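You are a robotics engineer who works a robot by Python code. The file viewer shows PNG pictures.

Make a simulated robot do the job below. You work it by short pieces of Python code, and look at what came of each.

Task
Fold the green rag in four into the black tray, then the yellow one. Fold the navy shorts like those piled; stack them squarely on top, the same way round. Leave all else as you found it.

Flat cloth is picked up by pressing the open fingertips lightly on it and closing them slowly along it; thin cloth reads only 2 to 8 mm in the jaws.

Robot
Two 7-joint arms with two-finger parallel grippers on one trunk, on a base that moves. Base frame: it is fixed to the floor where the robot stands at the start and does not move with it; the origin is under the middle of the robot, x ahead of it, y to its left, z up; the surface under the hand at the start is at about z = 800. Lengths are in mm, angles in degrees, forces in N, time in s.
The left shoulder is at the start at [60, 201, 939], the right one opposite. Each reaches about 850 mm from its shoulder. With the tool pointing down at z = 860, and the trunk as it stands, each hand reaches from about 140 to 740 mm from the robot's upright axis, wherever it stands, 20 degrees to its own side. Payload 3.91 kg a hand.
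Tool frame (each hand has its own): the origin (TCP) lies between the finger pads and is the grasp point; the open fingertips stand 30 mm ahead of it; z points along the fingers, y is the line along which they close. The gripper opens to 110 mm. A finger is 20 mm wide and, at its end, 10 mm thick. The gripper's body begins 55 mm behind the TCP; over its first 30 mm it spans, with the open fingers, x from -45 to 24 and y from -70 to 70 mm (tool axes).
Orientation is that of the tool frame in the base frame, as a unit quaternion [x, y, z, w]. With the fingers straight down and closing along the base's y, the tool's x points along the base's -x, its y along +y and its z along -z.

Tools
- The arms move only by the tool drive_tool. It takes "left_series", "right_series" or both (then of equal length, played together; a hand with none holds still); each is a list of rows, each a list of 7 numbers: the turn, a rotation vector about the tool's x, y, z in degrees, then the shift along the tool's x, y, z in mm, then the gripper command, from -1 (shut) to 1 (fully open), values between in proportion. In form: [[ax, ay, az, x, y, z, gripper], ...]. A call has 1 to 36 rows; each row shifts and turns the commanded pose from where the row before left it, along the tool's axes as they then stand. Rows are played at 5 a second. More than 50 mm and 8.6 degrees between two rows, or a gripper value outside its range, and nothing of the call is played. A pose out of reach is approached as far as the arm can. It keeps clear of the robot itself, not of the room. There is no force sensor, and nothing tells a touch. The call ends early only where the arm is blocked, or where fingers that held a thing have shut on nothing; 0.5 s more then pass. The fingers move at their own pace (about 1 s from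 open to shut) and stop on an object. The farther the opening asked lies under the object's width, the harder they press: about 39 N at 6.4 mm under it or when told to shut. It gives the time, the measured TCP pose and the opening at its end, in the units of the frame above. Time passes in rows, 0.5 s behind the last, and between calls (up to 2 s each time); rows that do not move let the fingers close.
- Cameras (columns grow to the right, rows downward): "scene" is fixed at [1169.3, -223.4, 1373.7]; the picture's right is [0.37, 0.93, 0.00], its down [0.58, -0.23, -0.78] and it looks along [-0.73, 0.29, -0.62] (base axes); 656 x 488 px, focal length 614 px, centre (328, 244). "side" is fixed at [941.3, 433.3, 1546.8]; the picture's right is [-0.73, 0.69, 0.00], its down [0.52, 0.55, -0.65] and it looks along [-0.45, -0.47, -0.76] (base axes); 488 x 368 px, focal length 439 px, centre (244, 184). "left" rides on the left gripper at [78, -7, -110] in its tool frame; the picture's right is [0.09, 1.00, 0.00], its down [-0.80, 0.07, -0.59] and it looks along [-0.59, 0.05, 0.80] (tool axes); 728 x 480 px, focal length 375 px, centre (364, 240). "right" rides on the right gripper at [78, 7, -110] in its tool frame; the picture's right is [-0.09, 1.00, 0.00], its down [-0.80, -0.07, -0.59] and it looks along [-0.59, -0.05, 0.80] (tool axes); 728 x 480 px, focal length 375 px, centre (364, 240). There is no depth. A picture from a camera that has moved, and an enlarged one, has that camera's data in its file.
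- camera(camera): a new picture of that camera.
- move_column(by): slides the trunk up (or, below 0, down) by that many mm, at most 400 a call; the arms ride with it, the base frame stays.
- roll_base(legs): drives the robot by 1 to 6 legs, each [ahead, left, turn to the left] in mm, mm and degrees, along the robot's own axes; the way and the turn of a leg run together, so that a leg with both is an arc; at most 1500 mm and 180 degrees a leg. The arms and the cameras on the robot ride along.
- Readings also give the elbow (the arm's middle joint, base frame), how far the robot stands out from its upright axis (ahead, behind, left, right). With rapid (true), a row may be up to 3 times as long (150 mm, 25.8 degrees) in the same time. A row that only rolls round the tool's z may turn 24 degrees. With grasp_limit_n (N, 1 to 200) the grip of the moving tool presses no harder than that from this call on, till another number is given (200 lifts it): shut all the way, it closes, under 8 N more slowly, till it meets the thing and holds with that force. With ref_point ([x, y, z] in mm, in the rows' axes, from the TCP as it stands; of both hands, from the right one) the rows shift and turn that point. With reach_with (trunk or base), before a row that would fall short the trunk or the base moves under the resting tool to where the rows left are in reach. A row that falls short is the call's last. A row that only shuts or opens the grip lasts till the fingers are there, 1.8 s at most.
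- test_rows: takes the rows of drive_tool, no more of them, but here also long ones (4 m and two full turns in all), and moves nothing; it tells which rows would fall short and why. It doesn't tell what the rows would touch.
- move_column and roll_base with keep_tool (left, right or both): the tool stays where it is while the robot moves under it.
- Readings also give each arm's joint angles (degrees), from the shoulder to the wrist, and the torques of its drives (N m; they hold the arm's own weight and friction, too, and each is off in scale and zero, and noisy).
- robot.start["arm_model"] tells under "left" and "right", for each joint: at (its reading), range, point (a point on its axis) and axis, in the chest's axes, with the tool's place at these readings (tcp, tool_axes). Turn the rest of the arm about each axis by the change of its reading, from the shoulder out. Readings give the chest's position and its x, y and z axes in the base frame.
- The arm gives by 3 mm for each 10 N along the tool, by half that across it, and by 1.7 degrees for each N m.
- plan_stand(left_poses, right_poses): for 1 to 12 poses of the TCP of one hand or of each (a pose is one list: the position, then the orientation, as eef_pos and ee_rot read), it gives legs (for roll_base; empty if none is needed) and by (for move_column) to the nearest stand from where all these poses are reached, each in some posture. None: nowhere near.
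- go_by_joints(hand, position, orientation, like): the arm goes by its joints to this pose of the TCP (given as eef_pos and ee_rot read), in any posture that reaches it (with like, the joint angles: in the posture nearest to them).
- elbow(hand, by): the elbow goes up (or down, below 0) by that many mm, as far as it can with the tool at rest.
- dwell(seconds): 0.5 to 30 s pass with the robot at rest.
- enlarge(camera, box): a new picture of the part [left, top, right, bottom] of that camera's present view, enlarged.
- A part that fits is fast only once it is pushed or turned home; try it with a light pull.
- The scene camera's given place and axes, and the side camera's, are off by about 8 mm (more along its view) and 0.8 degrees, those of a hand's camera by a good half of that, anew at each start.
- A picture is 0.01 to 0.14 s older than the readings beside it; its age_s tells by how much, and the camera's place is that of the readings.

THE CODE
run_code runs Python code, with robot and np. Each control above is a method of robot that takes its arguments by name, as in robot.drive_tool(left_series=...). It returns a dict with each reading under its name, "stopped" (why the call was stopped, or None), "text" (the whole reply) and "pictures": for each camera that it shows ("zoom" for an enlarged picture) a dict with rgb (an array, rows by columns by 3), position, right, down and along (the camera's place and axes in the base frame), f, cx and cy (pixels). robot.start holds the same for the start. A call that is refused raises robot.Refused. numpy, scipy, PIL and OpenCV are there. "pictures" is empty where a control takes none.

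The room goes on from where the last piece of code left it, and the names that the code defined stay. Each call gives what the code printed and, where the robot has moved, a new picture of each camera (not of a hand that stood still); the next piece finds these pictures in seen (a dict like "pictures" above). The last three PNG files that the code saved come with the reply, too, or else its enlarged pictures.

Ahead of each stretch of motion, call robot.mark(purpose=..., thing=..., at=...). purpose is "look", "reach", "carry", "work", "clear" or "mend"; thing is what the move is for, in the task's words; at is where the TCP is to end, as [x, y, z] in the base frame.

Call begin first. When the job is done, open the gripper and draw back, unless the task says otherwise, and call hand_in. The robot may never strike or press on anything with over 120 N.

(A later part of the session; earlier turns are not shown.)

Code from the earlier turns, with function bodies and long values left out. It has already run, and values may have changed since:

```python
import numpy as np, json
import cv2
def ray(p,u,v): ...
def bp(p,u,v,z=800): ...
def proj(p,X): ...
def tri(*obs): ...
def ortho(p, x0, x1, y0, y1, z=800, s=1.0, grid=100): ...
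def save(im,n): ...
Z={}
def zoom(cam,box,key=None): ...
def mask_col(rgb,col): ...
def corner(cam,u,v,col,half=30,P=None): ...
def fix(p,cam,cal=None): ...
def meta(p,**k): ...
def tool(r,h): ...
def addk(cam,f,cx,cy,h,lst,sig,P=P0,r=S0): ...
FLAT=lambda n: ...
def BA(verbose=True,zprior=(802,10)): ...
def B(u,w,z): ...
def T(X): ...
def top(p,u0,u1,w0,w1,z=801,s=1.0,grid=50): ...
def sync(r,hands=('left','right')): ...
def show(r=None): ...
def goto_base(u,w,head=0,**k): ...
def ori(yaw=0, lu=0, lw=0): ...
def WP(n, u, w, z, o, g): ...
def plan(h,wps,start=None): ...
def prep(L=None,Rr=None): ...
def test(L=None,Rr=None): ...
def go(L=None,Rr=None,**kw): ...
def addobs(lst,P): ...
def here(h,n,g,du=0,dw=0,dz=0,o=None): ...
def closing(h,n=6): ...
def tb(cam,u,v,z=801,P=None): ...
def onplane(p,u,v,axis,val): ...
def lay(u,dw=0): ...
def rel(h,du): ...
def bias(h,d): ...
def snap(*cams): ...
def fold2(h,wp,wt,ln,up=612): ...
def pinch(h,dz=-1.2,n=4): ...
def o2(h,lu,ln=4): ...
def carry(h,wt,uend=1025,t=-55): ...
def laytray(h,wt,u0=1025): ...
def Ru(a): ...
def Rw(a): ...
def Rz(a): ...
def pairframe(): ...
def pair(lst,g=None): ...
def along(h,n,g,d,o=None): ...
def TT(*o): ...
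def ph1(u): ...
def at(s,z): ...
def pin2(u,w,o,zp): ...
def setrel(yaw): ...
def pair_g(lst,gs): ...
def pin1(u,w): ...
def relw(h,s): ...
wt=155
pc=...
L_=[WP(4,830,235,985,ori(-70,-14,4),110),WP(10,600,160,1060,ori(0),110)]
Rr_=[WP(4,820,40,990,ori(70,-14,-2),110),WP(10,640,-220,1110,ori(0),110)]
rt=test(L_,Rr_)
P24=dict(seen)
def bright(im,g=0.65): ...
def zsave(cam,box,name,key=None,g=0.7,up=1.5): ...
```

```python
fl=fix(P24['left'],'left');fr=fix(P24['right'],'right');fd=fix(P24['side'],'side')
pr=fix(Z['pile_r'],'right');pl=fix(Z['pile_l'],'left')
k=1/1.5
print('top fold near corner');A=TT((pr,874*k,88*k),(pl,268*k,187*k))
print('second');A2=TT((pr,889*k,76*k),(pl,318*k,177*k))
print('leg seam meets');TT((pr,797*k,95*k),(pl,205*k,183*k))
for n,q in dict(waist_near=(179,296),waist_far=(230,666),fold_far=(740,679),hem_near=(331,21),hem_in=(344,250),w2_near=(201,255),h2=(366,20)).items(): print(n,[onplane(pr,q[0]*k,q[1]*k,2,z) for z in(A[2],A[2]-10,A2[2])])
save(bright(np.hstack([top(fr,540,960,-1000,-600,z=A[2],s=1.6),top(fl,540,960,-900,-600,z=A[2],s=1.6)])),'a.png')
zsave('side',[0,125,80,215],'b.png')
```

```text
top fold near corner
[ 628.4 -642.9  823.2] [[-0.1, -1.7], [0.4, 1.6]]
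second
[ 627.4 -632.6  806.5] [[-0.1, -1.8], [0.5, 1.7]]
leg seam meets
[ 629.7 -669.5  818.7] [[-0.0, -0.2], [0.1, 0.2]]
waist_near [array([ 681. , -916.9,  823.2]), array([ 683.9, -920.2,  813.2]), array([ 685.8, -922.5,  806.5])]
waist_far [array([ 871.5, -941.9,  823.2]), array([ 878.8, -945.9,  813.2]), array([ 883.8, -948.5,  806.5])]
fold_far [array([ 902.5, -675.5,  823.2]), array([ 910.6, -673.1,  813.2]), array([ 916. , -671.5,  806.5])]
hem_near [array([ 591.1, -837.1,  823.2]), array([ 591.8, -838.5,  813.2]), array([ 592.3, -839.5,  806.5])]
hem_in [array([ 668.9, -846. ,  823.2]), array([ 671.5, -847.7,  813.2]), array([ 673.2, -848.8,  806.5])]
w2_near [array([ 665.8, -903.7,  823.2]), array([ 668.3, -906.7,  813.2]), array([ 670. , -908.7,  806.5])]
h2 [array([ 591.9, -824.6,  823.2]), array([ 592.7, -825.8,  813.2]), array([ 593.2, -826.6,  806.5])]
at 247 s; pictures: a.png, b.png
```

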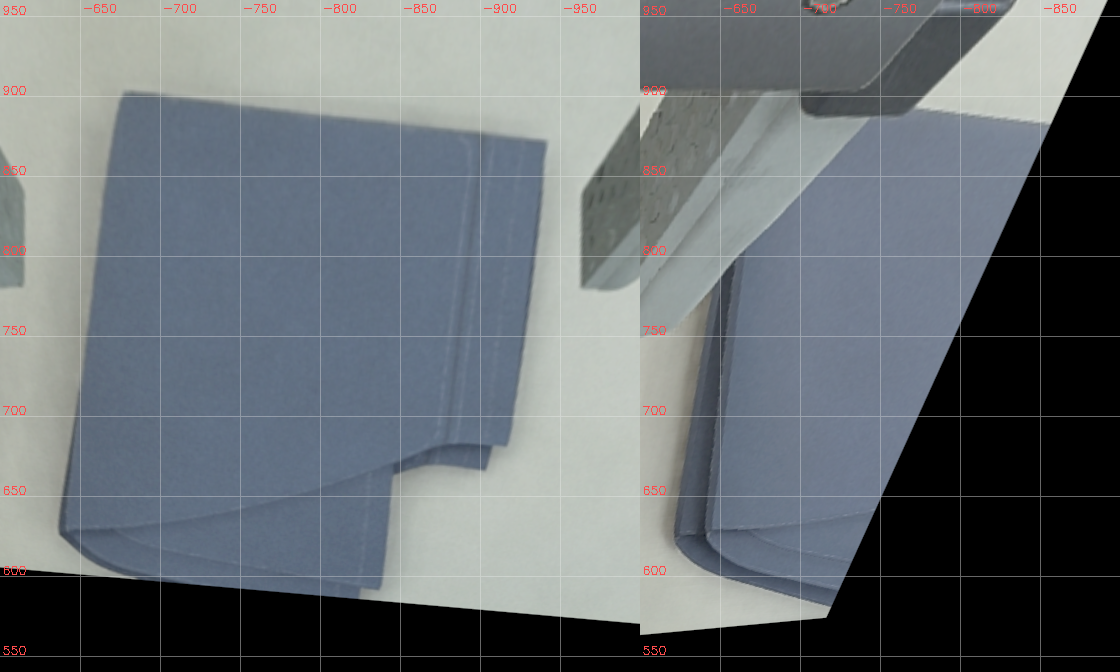

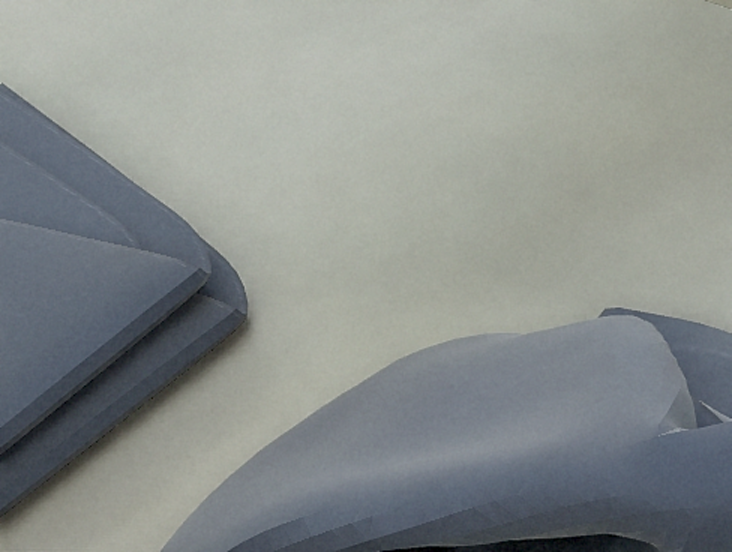

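```python
zsave('scene',[230,330,410,488],'a.png','heap_s',g=0.6)
zsave('side',[10,170,160,285],'b.png','heap_d',g=0.6,up=2)
zsave('right',[540,0,728,200],'c.png','heap_r',g=0.6)
```

```text
at 247 s; pictures: a.png, b.png, c.png
```

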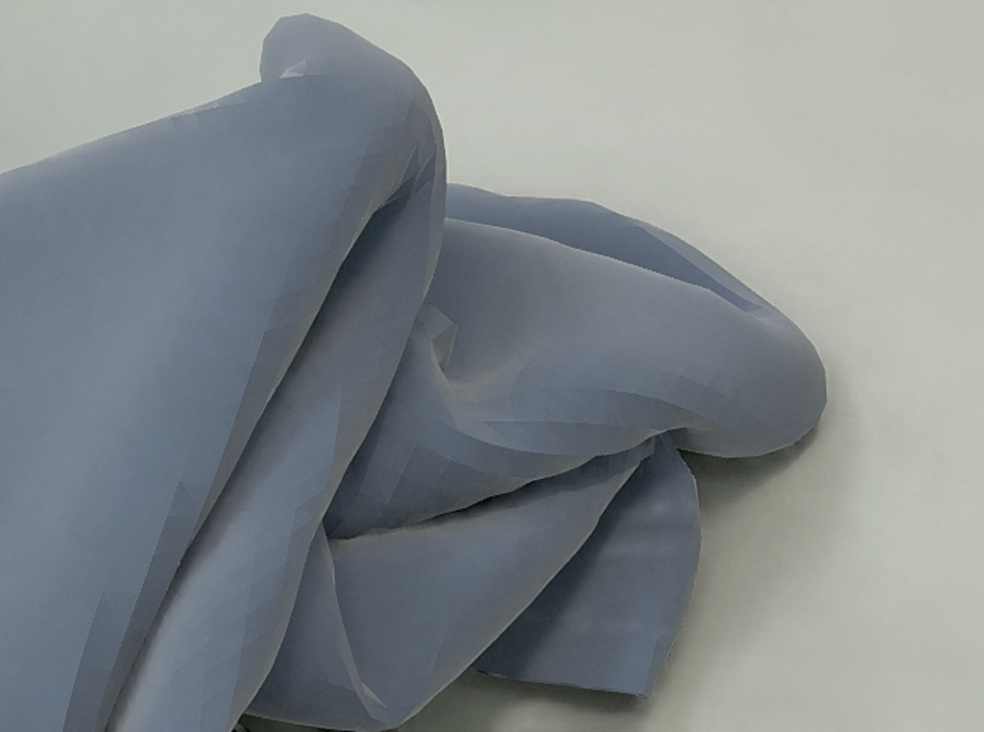

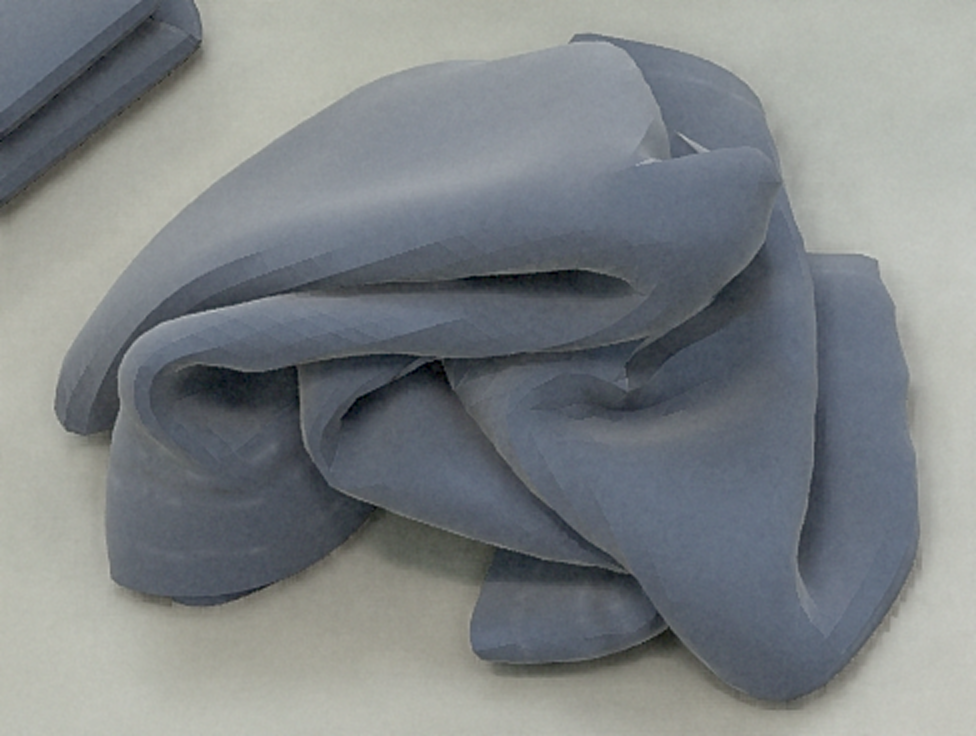

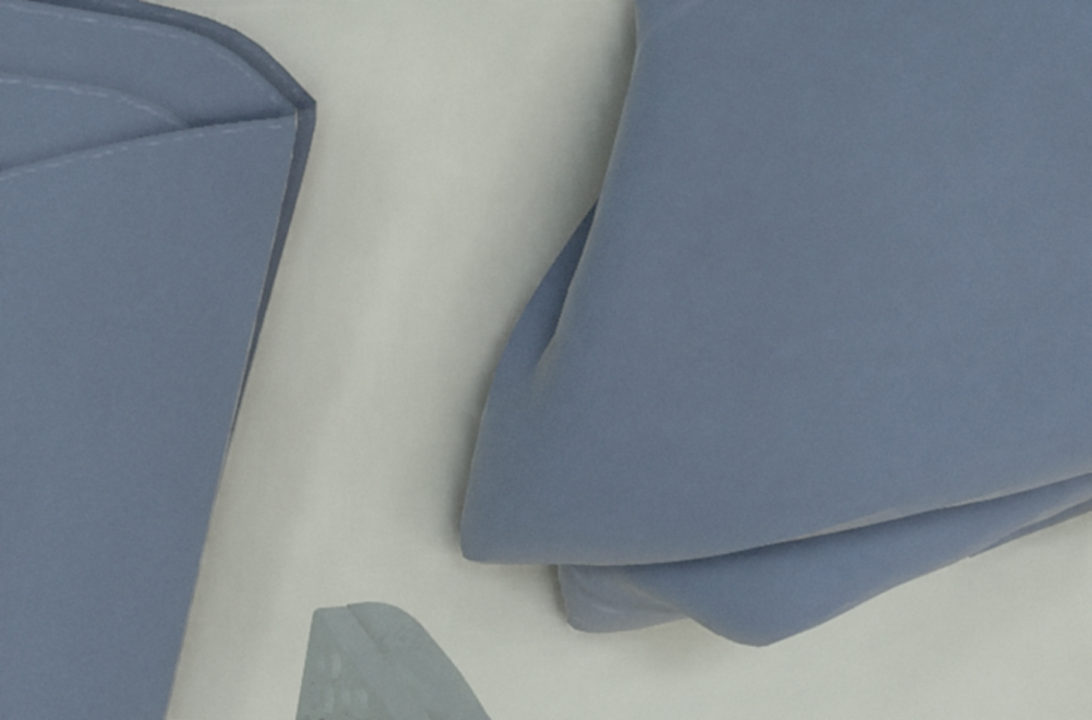

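```python
def enh(rgb):
    g=cv2.cvtColor(rgb,cv2.COLOR_RGB2LAB);g[...,0]=cv2.createCLAHE(3.0,(4,4)).apply(cv2.GaussianBlur(g[...,0],(0,0),0.8));return cv2.cvtColor(g,cv2.COLOR_LAB2RGB)
p=zoom('left',[205,5,365,110]);save(enh(p['rgb']),'a.png')
p=zoom('left',[315,70,465,180]);save(enh(p['rgb']),'b.png')
p=zoom('left',[230,170,450,260]);save(enh(p['rgb']),'c.png')
```

```text
at 247 s; pictures: a.png, b.png, c.png
```

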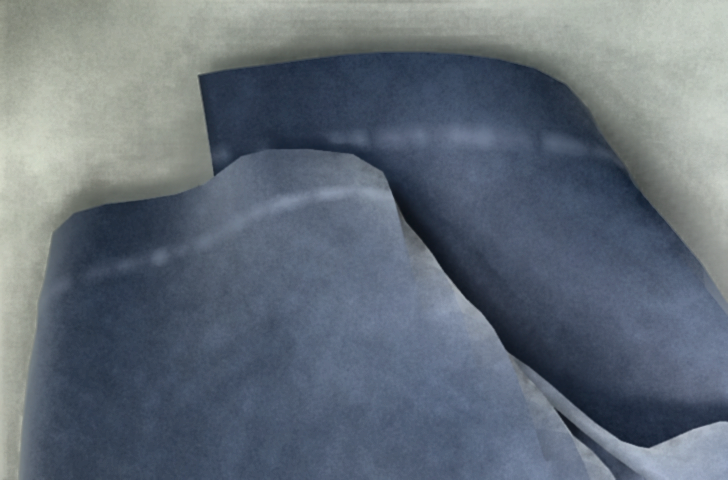

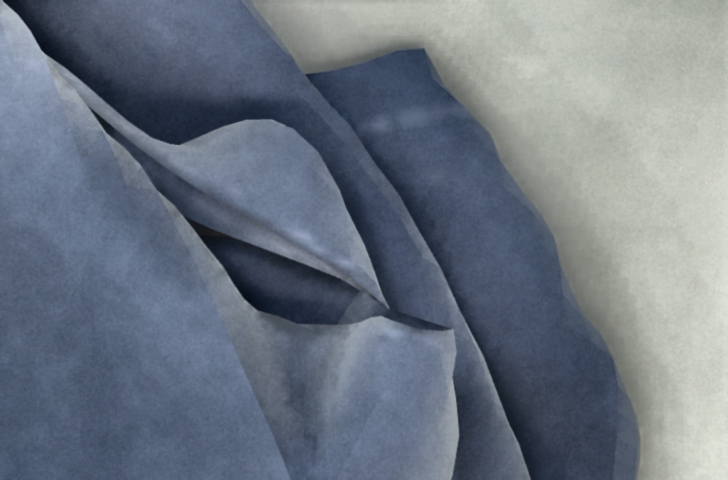

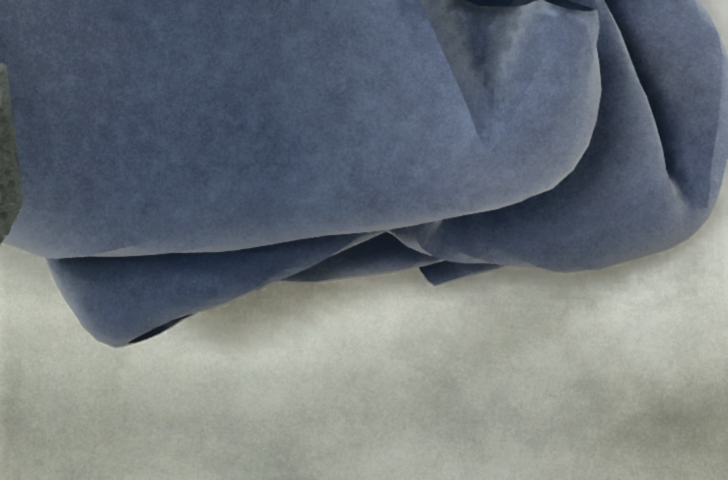

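```python
hs=fix(Z['heap_s'],'scene');hd=fix(Z['heap_d'],'side');hr=fix(Z['heap_r'],'right');hl=fix(Z['heap_l'],'left')
print('tab1 corner');TT((hs,648*k,697*k),(hl,636*k,644*k));TT((hs,648*k,697*k),(hd,655/2,635/2));TT((hs,648*k,697*k),(hd,480/2,655/2))
print([onplane(hs,a*k,b*k,2,803) for a,b in((648,697),(470,670),(700,540),(690,470))])
print([onplane(hd,a/2,b/2,2,803) for a,b in((480,655),(560,662),(665,628),(495,550))])
print('tab2');TT((hd,115/2,585/2),(hr,572*k,628*k))
print([onplane(hd,a/2,b/2,2,803) for a,b in((115,585),(200,603),(300,570),(375,515))])
print('top');TT((hd,778/2,180/2),(hl,778*k,405*k))
p=zoom('scene',[300,415,390,488],'t1s');save(cv2.resize(enh(p['rgb']),None,fx=1.3,fy=1.3),'a.png')
p=zoom('side',[12,222,122,285],'t2d');save(cv2.resize(enh(p['rgb']),None,fx=2,fy=2),'b.png')
save(bright(np.hstack([top(fix(P24[c],c),520,860,-620,-260,z=805,s=1.4) for c in('left','side','scene')])),'c.png')
```

```text
tab1 corner
[ 786.1 -389.4  811.3] [[-0.9, 0.5], [0.5, 0.3]]
[ 755.  -366.7  765. ] [[-22.1, -26.7], [-8.4, 17.9]]
[ 785.7 -388.2  809.5] [[0.3, 0.3], [0.1, -0.2]]
[array([ 782.9, -385.3,  803. ]), array([ 751.3, -409.3,  803. ]), array([ 763.5, -348.6,  803. ]), array([ 748.8, -336.7,  803. ])]
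[array([ 783.6, -392.1,  803. ]), array([ 775.8, -369. ,  803. ]), array([ 753.5, -347.3,  803. ]), array([ 752.4, -410.5,  803. ])]
tab2
[ 808.6 -511.1  799.1] [[-0.8, 0.3], [0.6, -0.7]]
[array([ 809.5, -507.9,  803. ]), array([ 803.8, -480.1,  803. ]), array([ 782.4, -460.2,  803. ]), array([ 757.4, -452. ,  803. ])]
top
[ 644.7 -359.   887.4] [[1.5, -0.2], [-1.6, 1.1]]
at 247 s; pictures: a.png, b.png, c.png
```

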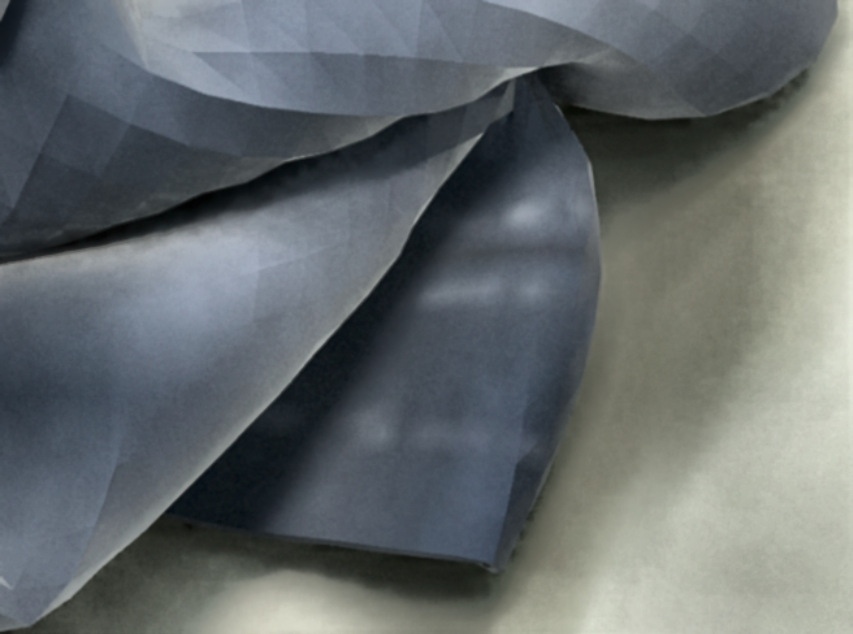

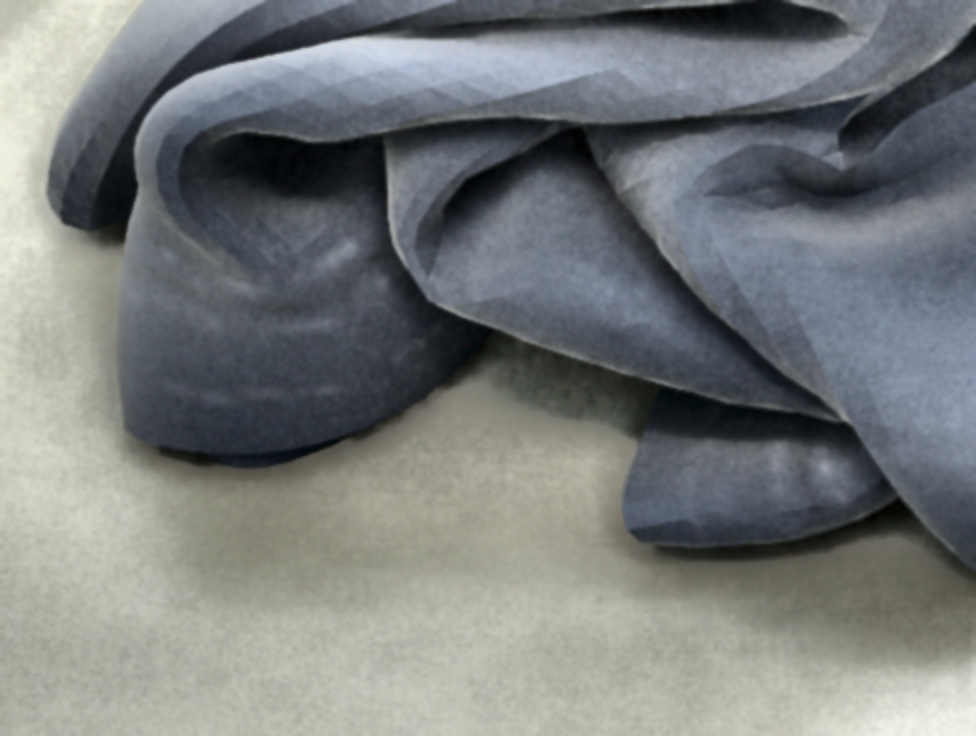

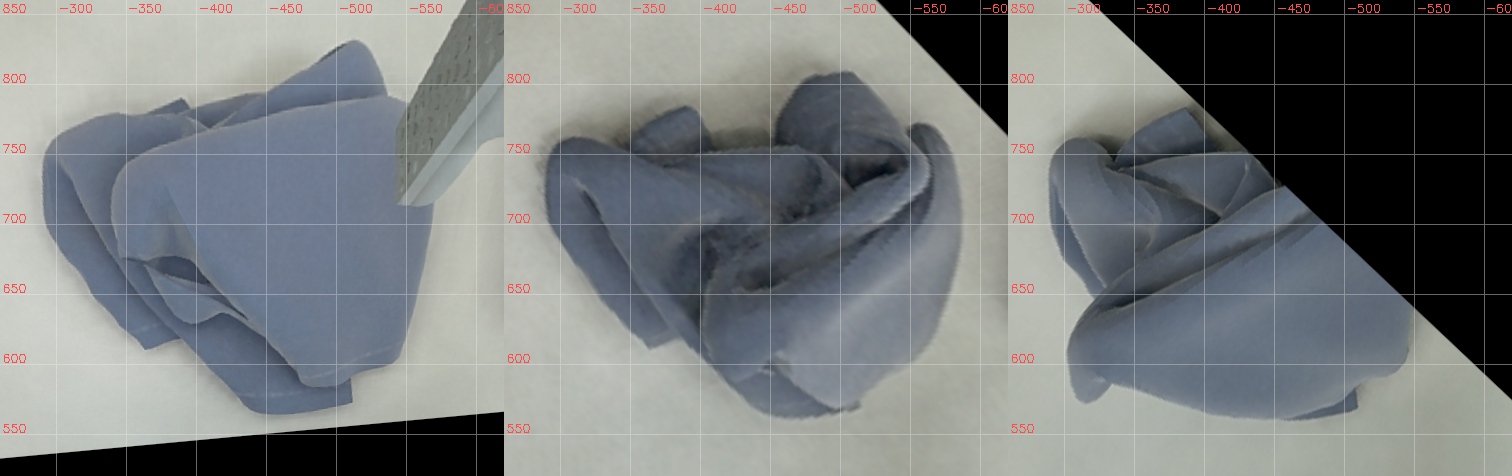

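```python
robot.mark(purpose='reach',thing='navy shorts',at=B(772,-368,830).tolist())
L_=[WP(10,720,-350,1000,ori(-80),80),WP(8,775,-362,905,ori(-144),60)]
Rr_=[WP(10,730,-620,1020,ori(62),80),WP(8,785,-515,905,ori(108),60)]
rt=test(L_,Rr_)
if 'every row is in reach' in rt['text']: r=go(L_,Rr_)
```

```text
left 18 rows; max step 17.0 max turn 8.0
right 18 rows; max step 21.3 max turn 6.2
every row is in reach
left 18 rows; max step 17.0 max turn 8.0
right 18 rows; max step 21.3 max turn 6.2
t 251.4 stopped: None base [325.7, -326.0, 21.9] chest z 1058.1
left tip [ 774.9 -360.5  904.7] err [-0.   1.3 -0.3] ang 0.3 w 59.7 q [8.4, 70.3, 59.2, 62.5, -71.8, 88.7, -97.9] tq [-7.9, -24.16, 3.5, -3.32, 0.12, -0.04, 0.04]
right tip [ 785.2 -514.4  904.7] err [ 0.3  0.6 -0.3] ang 0.2 w 60.0 q [-1.6, 58.6, 24.8, 61.6, -42.2, 74.1, -75.4] tq [-5.94, -17.11, 3.8, -5.86, -0.2, 0.02, 0.06]
at 251 s; pictures: scene, right, left, side
```

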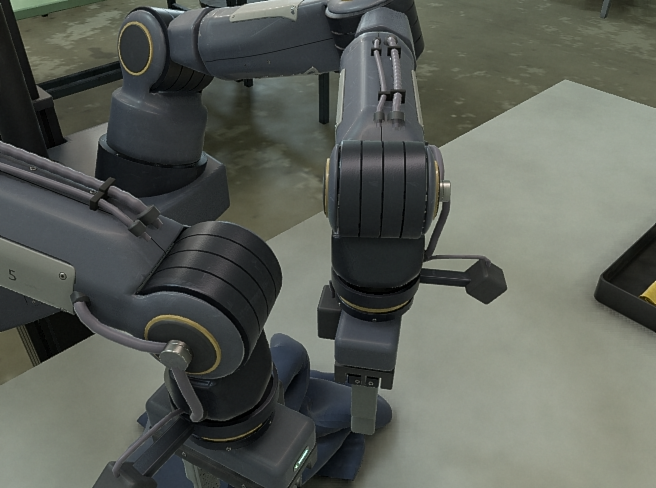

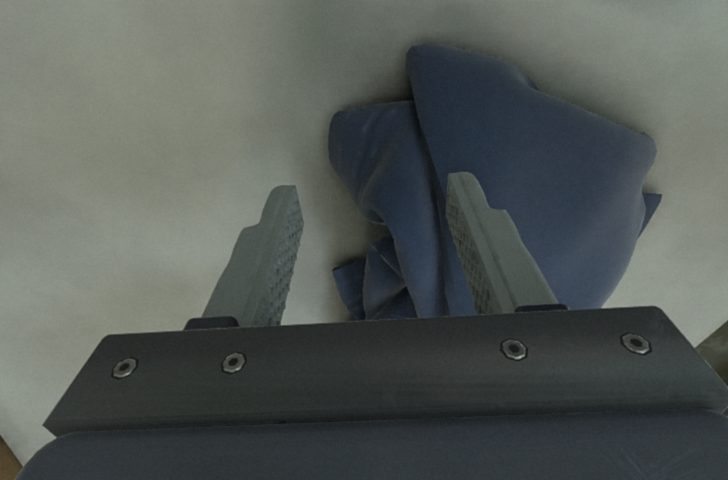

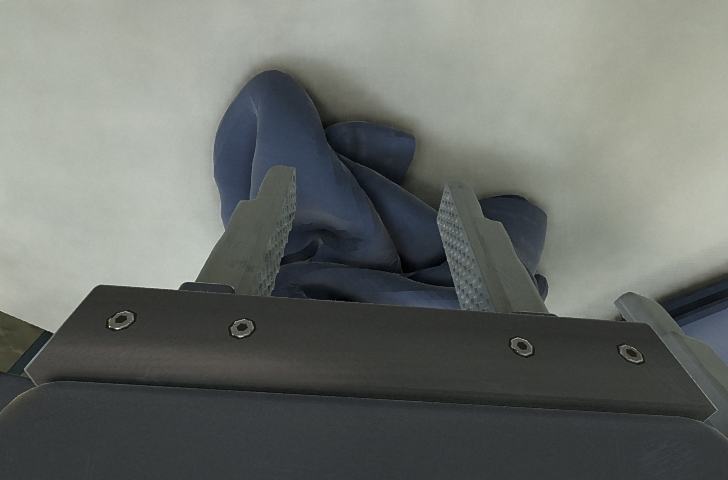

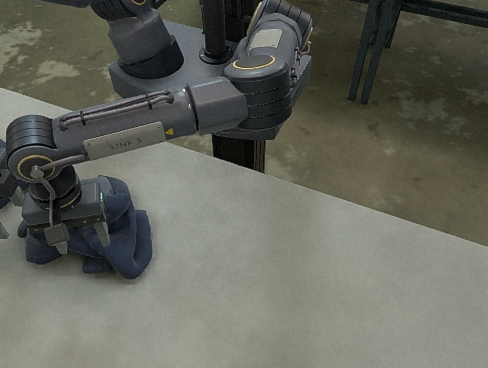

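```python
P25=dict(seen)
def zenh(cam,box,name,key=None,up=1.4):
    p=zoom(cam,box,key);save(cv2.resize(enh(bright(p['rgb'],0.75)),None,fx=up,fy=up,interpolation=cv2.INTER_CUBIC),name);return p
zenh('left',[300,100,450,205],'a.png','t1l')
zenh('right',[300,85,480,240],'b.png','t2r')
zenh('left',[455,180,575,290],'c.png','t2l')
```

```text
at 251 s; pictures: a.png, b.png, c.png
```

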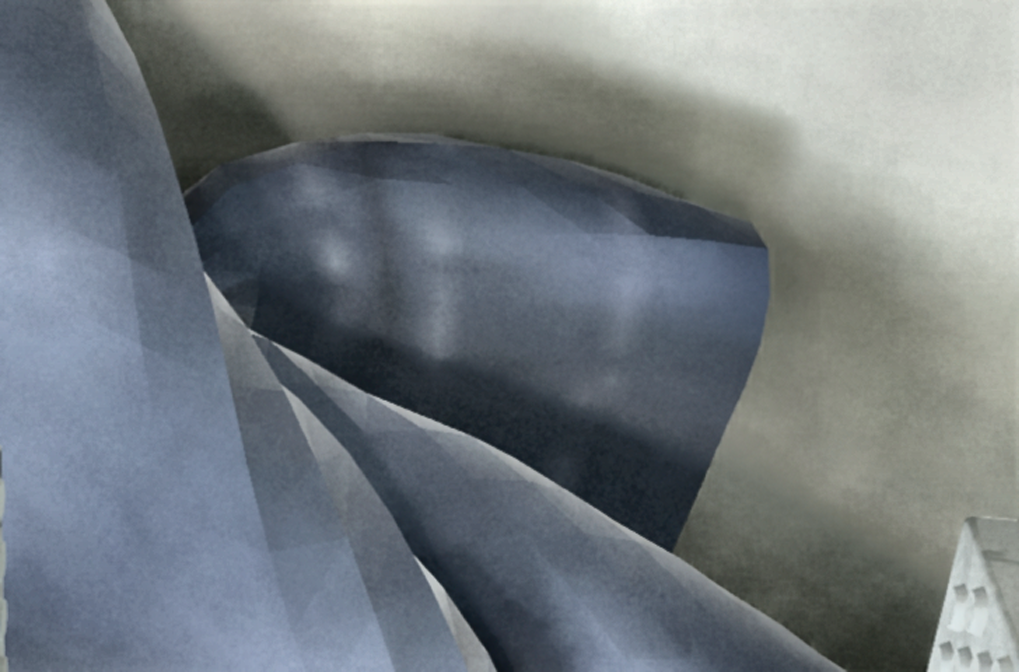

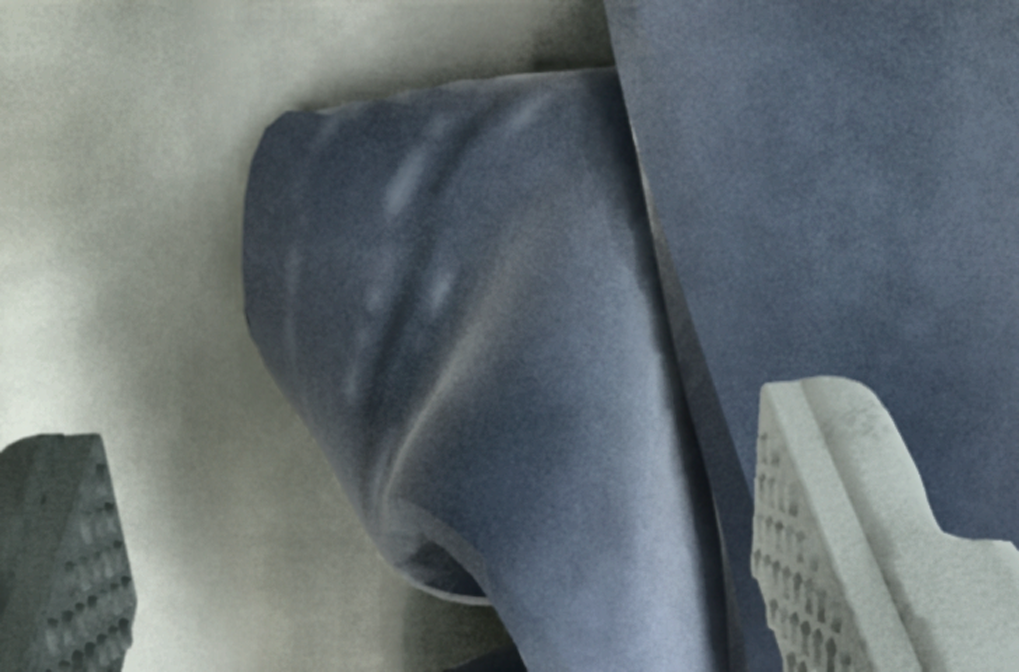

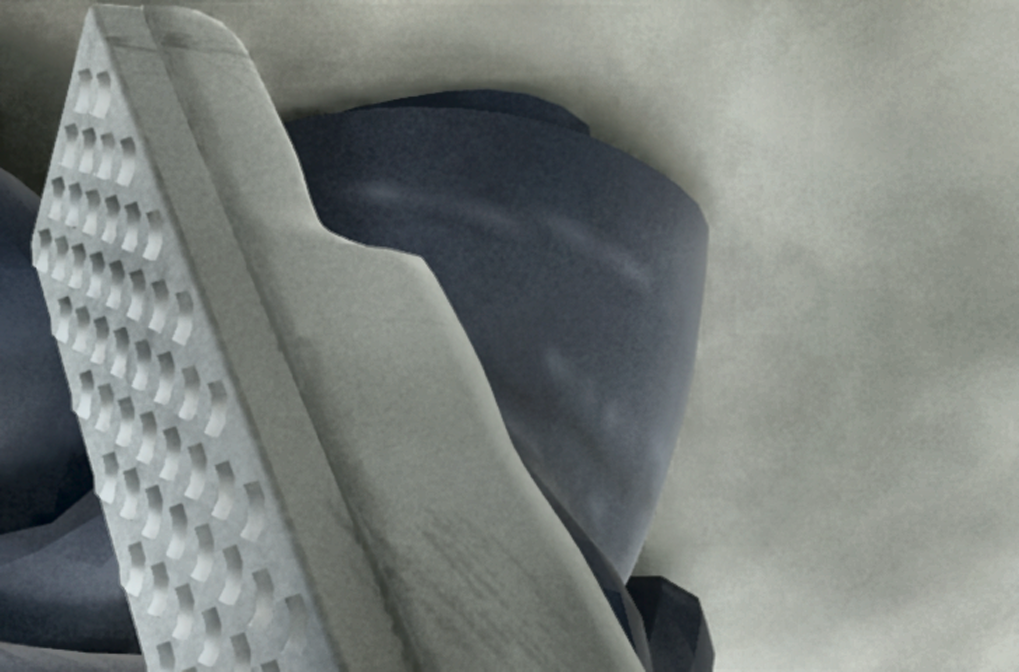

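```python
tl_=fix(Z['t1l'],'left');k4=1/1.4
for q in((768,246),(752,222),(560,160),(380,135),(220,165),(675,550),(440,430),(250,330),(205,270)): print(q,[onplane(tl_,q[0]*k4,q[1]*k4,2,z) for z in(803,810,830)])
ts_=fix(Z['t1s'],'scene')
TT((tl_,768*k4,246*k4),(ts_,495/1.3,570/1.3))
TT((tl_,438*k4,240*k4),(ts_,530/1.3,290/1.3))
TT((tl_,335*k4,258*k4),(ts_,520/1.3,215/1.3))
save(bright(np.hstack([top(fix(P25[c],c),680,830,-460,-290,z=806,s=4,grid=10) for c in('left',)])),'c.png')
```

```text
(768, 246) [array([ 783.6, -393. ,  803. ]), array([ 784.9, -390.6,  810. ]), array([ 788.8, -383.7,  830. ])]
(752, 222) [array([ 784.3, -389.9,  803. ]), array([ 785.6, -387.6,  810. ]), array([ 789.4, -381. ,  830. ])]
(560, 160) [array([ 775.9, -370.9,  803. ]), array([ 777.5, -369.1,  810. ]), array([ 782.1, -364. ,  830. ])]
(380, 135) [array([ 765.9, -355.6,  803. ]), array([ 767.7, -354.3,  810. ]), array([ 773.1, -350.5,  830. ])]
(220, 165) [array([ 752.8, -345.5,  803. ]), array([ 755.1, -344.4,  810. ]), array([ 761.5, -341.5,  830. ])]
(675, 550) [array([ 752.3, -410.3,  803. ]), array([ 754.6, -407.4,  810. ]), array([ 761.1, -399.1,  830. ])]
(440, 430) [array([ 745.8, -381.2,  803. ]), array([ 748.3, -379.1,  810. ]), array([ 755.3, -373.2,  830. ])]
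(250, 330) [array([ 741.1, -358.7,  803. ]), array([ 743.7, -357.3,  810. ]), array([ 751.1, -353.2,  830. ])]
(205, 270) [array([ 743.1, -351.1,  803. ]), array([ 745.7, -349.9,  810. ]), array([ 752.9, -346.5,  830. ])]
[ 785.6 -389.9  811.6] [[1.2, -2.3], [-1.9, -1.4]]
[ 765.7 -363.6  817.7] [[-0.2, 0.4], [0.3, 0.2]]
[ 757.8 -357.3  818. ] [[-0.3, 0.5], [0.4, 0.3]]
at 251 s; pictures: c.png
```

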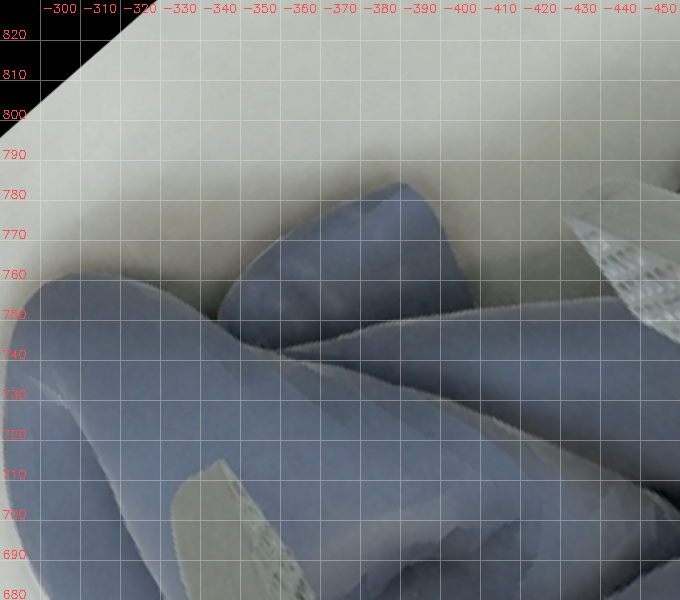

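```python
bias('left',(0,0.7,-0.3))
OT=ori(-154)
robot.mark(purpose='reach',thing='navy shorts',at=B(768,-372,830).tolist())
r=go([WP(4,772,-373,835,OT,40),WP(4,768.5,-372,799.3,OT,40)])
zenh('left',[270,110,470,250],'a.png')
```

```text
left 8 rows; max step 21.3 max turn 2.5
t 253.4 stopped: None base [325.7, -326.0, 21.9] chest z 1058.9
left tip [ 768.9 -371.7  802.9] err [0.4 0.2 3.6] ang 0.2 w 40.3 q [10.7, 79.0, 54.9, 65.3, -77.6, 79.1, -104.4] tq [-6.74, -18.26, 1.59, -1.78, 0.3, 0.33, 0.02]
right tip [ 784.5 -514.6  905.1] err [-0.5  0.5  0.1] ang 0.2 w 60.0 q [-1.6, 58.6, 24.8, 61.7, -42.3, 74.0, -75.3] tq [-5.96, -16.91, 3.84, -6.11, -0.25, -0.04, 0.03]
at 254 s; pictures: scene, left, side, a.png
```

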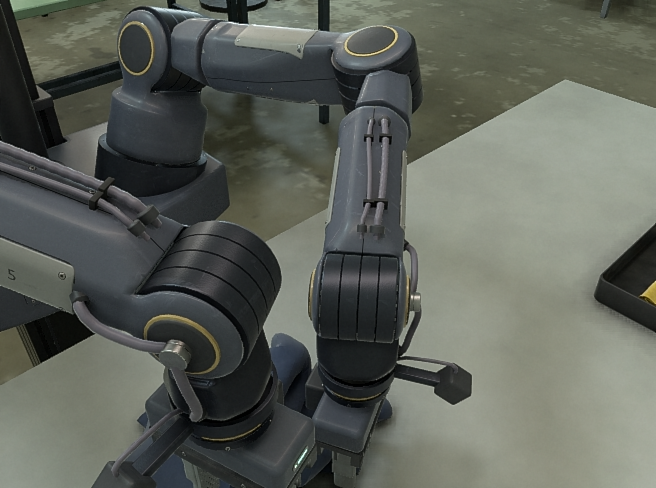

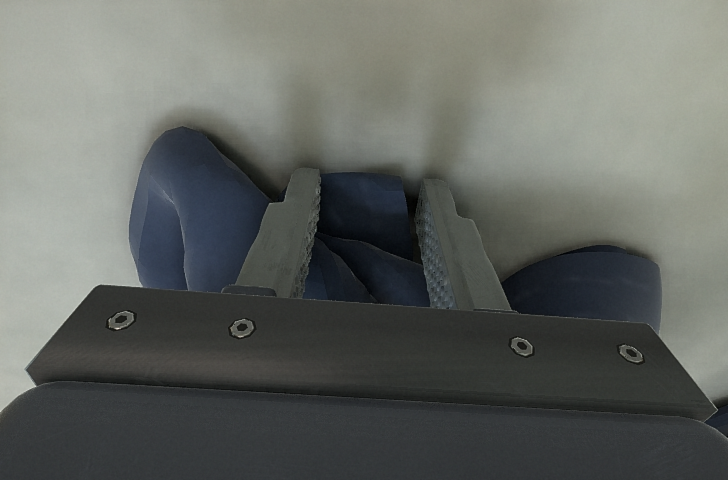

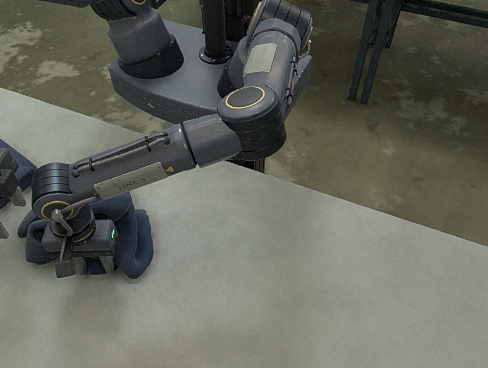

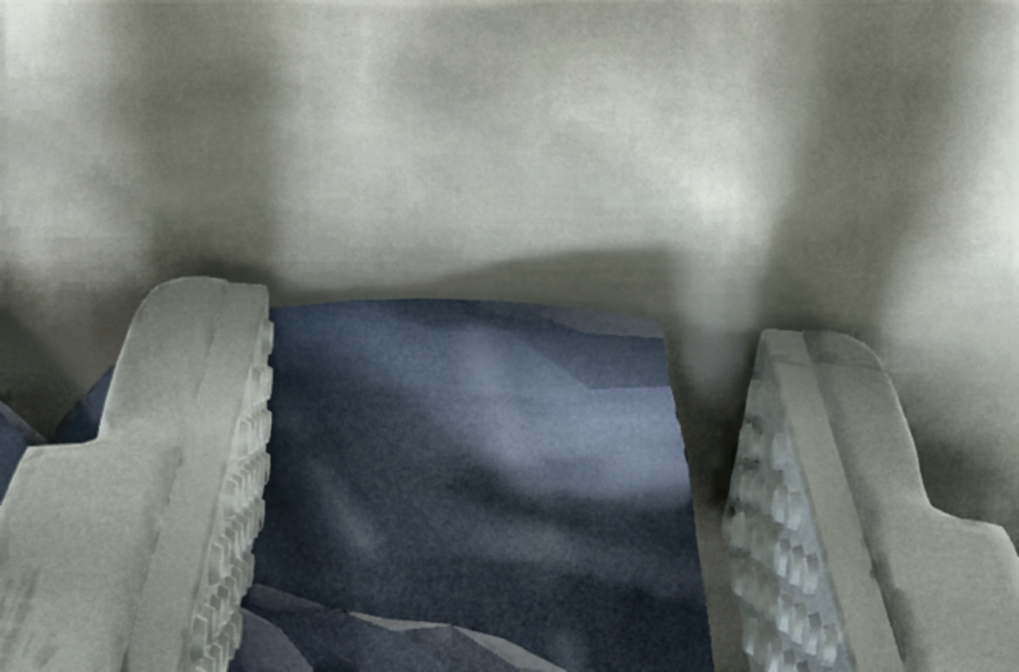

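```python
r=go([here('left',1,40,dz=0.6),here('left',3,12,dz=0.6),here('left',1,0,dz=0.6)])
zenh('left',[270,110,470,270],'a.png')
```

```text
left 5 rows; max step 0.6 max turn 0.0
t 260.6 stopped: None base [325.7, -326.0, 21.9] chest z 1058.7
left tip [ 769.  -371.1  803. ] err [0.7 0.9 3.1] ang 0.4 w 4.4 q [10.7, 79.1, 54.9, 64.9, -77.2, 79.4, -104.8] tq [-7.14, -18.77, 2.3, -2.04, 0.14, -0.42, -0.02]
right tip [ 784.7 -514.3  905. ] err [-0.2  0.7  0. ] ang 0.2 w 60.0 q [-1.6, 58.6, 24.8, 61.6, -42.2, 74.1, -75.4] tq [-5.82, -17.42, 3.97, -5.95, -0.22, 0.03, 0.02]
at 261 s; pictures: scene, left, side, a.png
```

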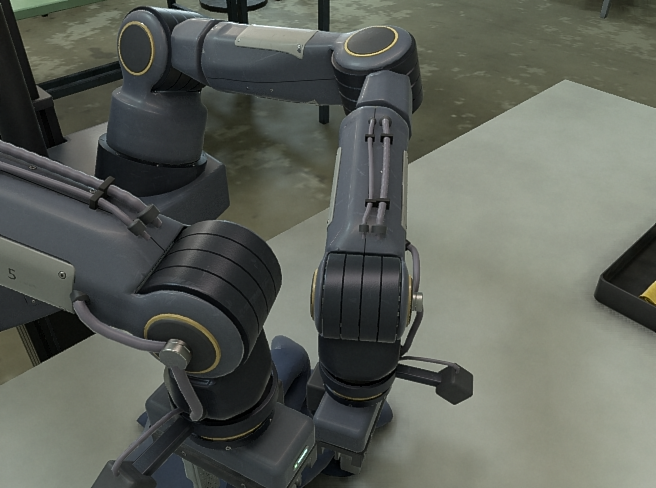

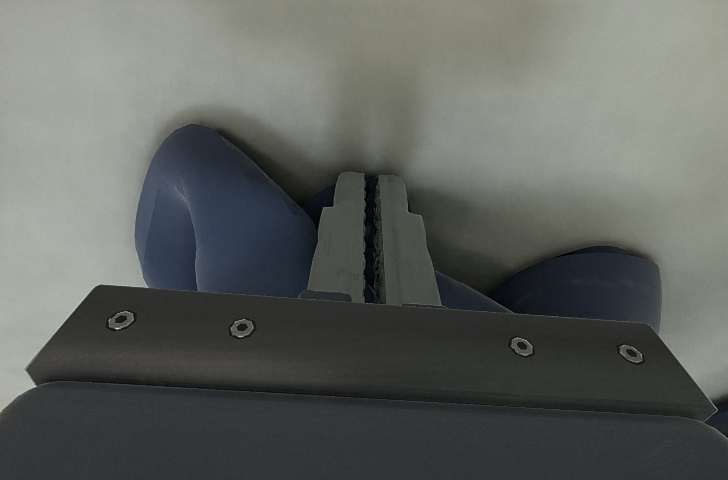

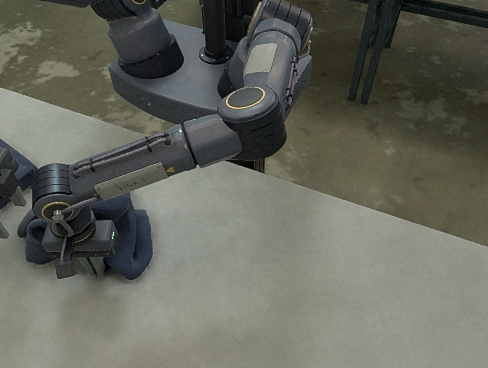

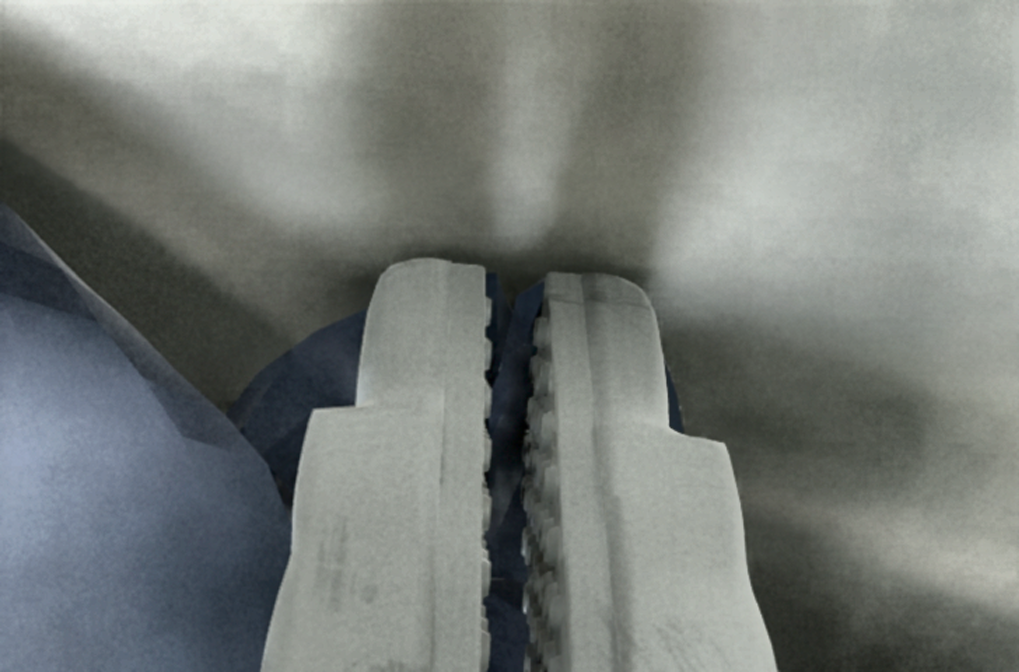

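```python
robot.mark(purpose='work',thing='navy shorts',at=B(600,-240,1500).tolist())
L_=[WP(3,775,-368,835,OT,0),WP(7,740,-315,980,ori(-135,-5),0),WP(16,630,-240,1405,ori(-95,-58),0)]
Rr_=[WP(3,783,-525,930,ori(106),60),WP(7,720,-640,1010,ori(95,0,-8),70),WP(16,600,-560,1010,ori(90,0,-45),80)]
rt=test(L_,Rr_)
if 'every row is in reach' in rt['text']:
    r=go(L_,Rr_)
    if not r['stopped']:
        r=robot.move_column(by=80);sync(r);show()
```

```text
left 26 rows; max step 30.4 max turn 4.1
right 26 rows; max step 30.1 max turn 2.3
every row is in reach
left 26 rows; max step 30.4 max turn 4.1
right 26 rows; max step 30.1 max turn 2.3
t 267.0 stopped: None base [325.7, -326.0, 21.9] chest z 1058.1
left tip [ 629.7 -239.8 1405. ] err [-0.3  0.1  0.1] ang 0.4 w 3.4 q [63.7, 12.8, 125.0, 77.1, -66.5, 84.2, -55.3] tq [-3.38, -8.03, 1.63, -6.83, -0.88, -1.46, -0.03]
right tip [ 600.6 -559.3 1010. ] err [ 0.5  0.7 -0. ] ang 0.1 w 79.0 q [44.6, 23.3, 45.1, 106.1, 10.0, 58.1, -97.3] tq [-2.82, -10.69, 4.22, -5.47, 0.4, 0.08, 0.04]
t 268.6 stopped: None base [325.7, -326.0, 21.9] chest z 1139.3
left tip [ 630.3 -238.8 1484. ] err [0. 0. 0.] ang 0.0 w 3.4 q [64.1, 13.2, 125.5, 77.6, -66.8, 84.1, -55.1] tq [-3.21, -9.1, 1.83, -7.16, -0.81, -1.48, -0.02]
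right tip [ 600.7 -559.8 1089.1] err [0. 0. 0.] ang 0.0 w 79.0 q [45.7, 23.9, 46.4, 106.3, 9.1, 57.7, -96.7] tq [-2.24, -11.64, 4.35, -5.24, 0.57, 0.19, 0.03]
at 269 s; pictures: scene, right, left, side
```

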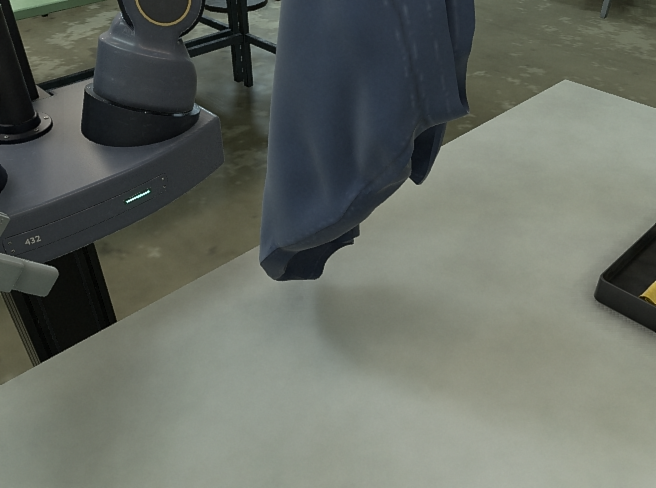

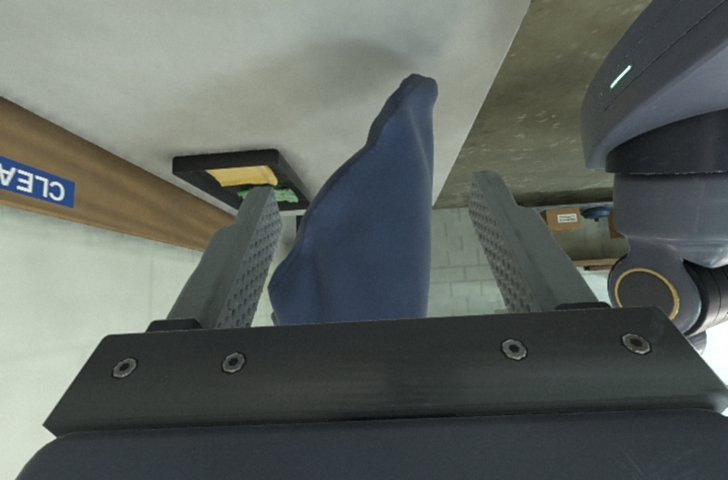

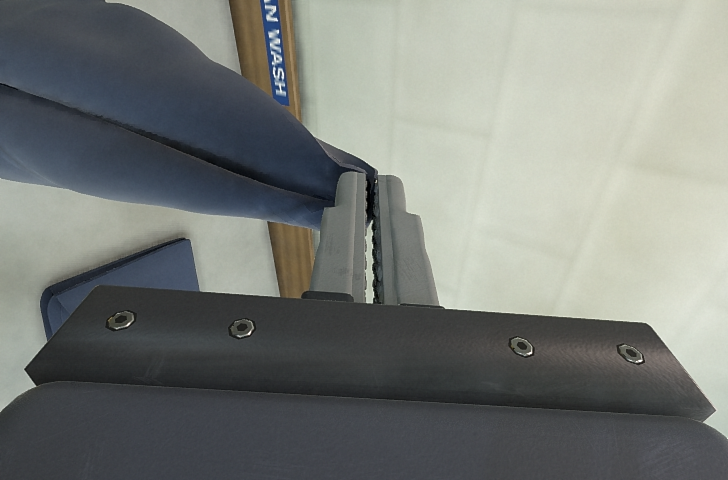

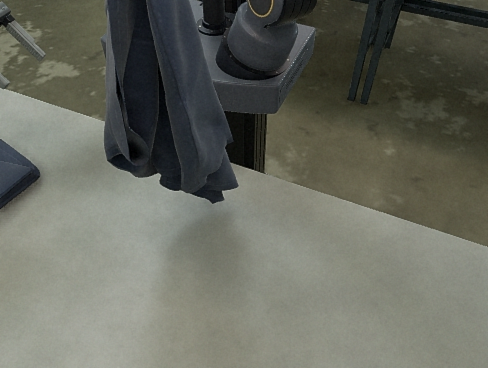

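```python
P26=dict(seen)
zenh('scene',[330,0,530,200],'a.png','w2s',up=1.5)
zenh('side',[80,20,260,215],'b.png','w2d',up=2)
zenh('left',[200,90,440,270],'c.png')
```

```text
at 273 s; pictures: a.png, b.png, c.png
```

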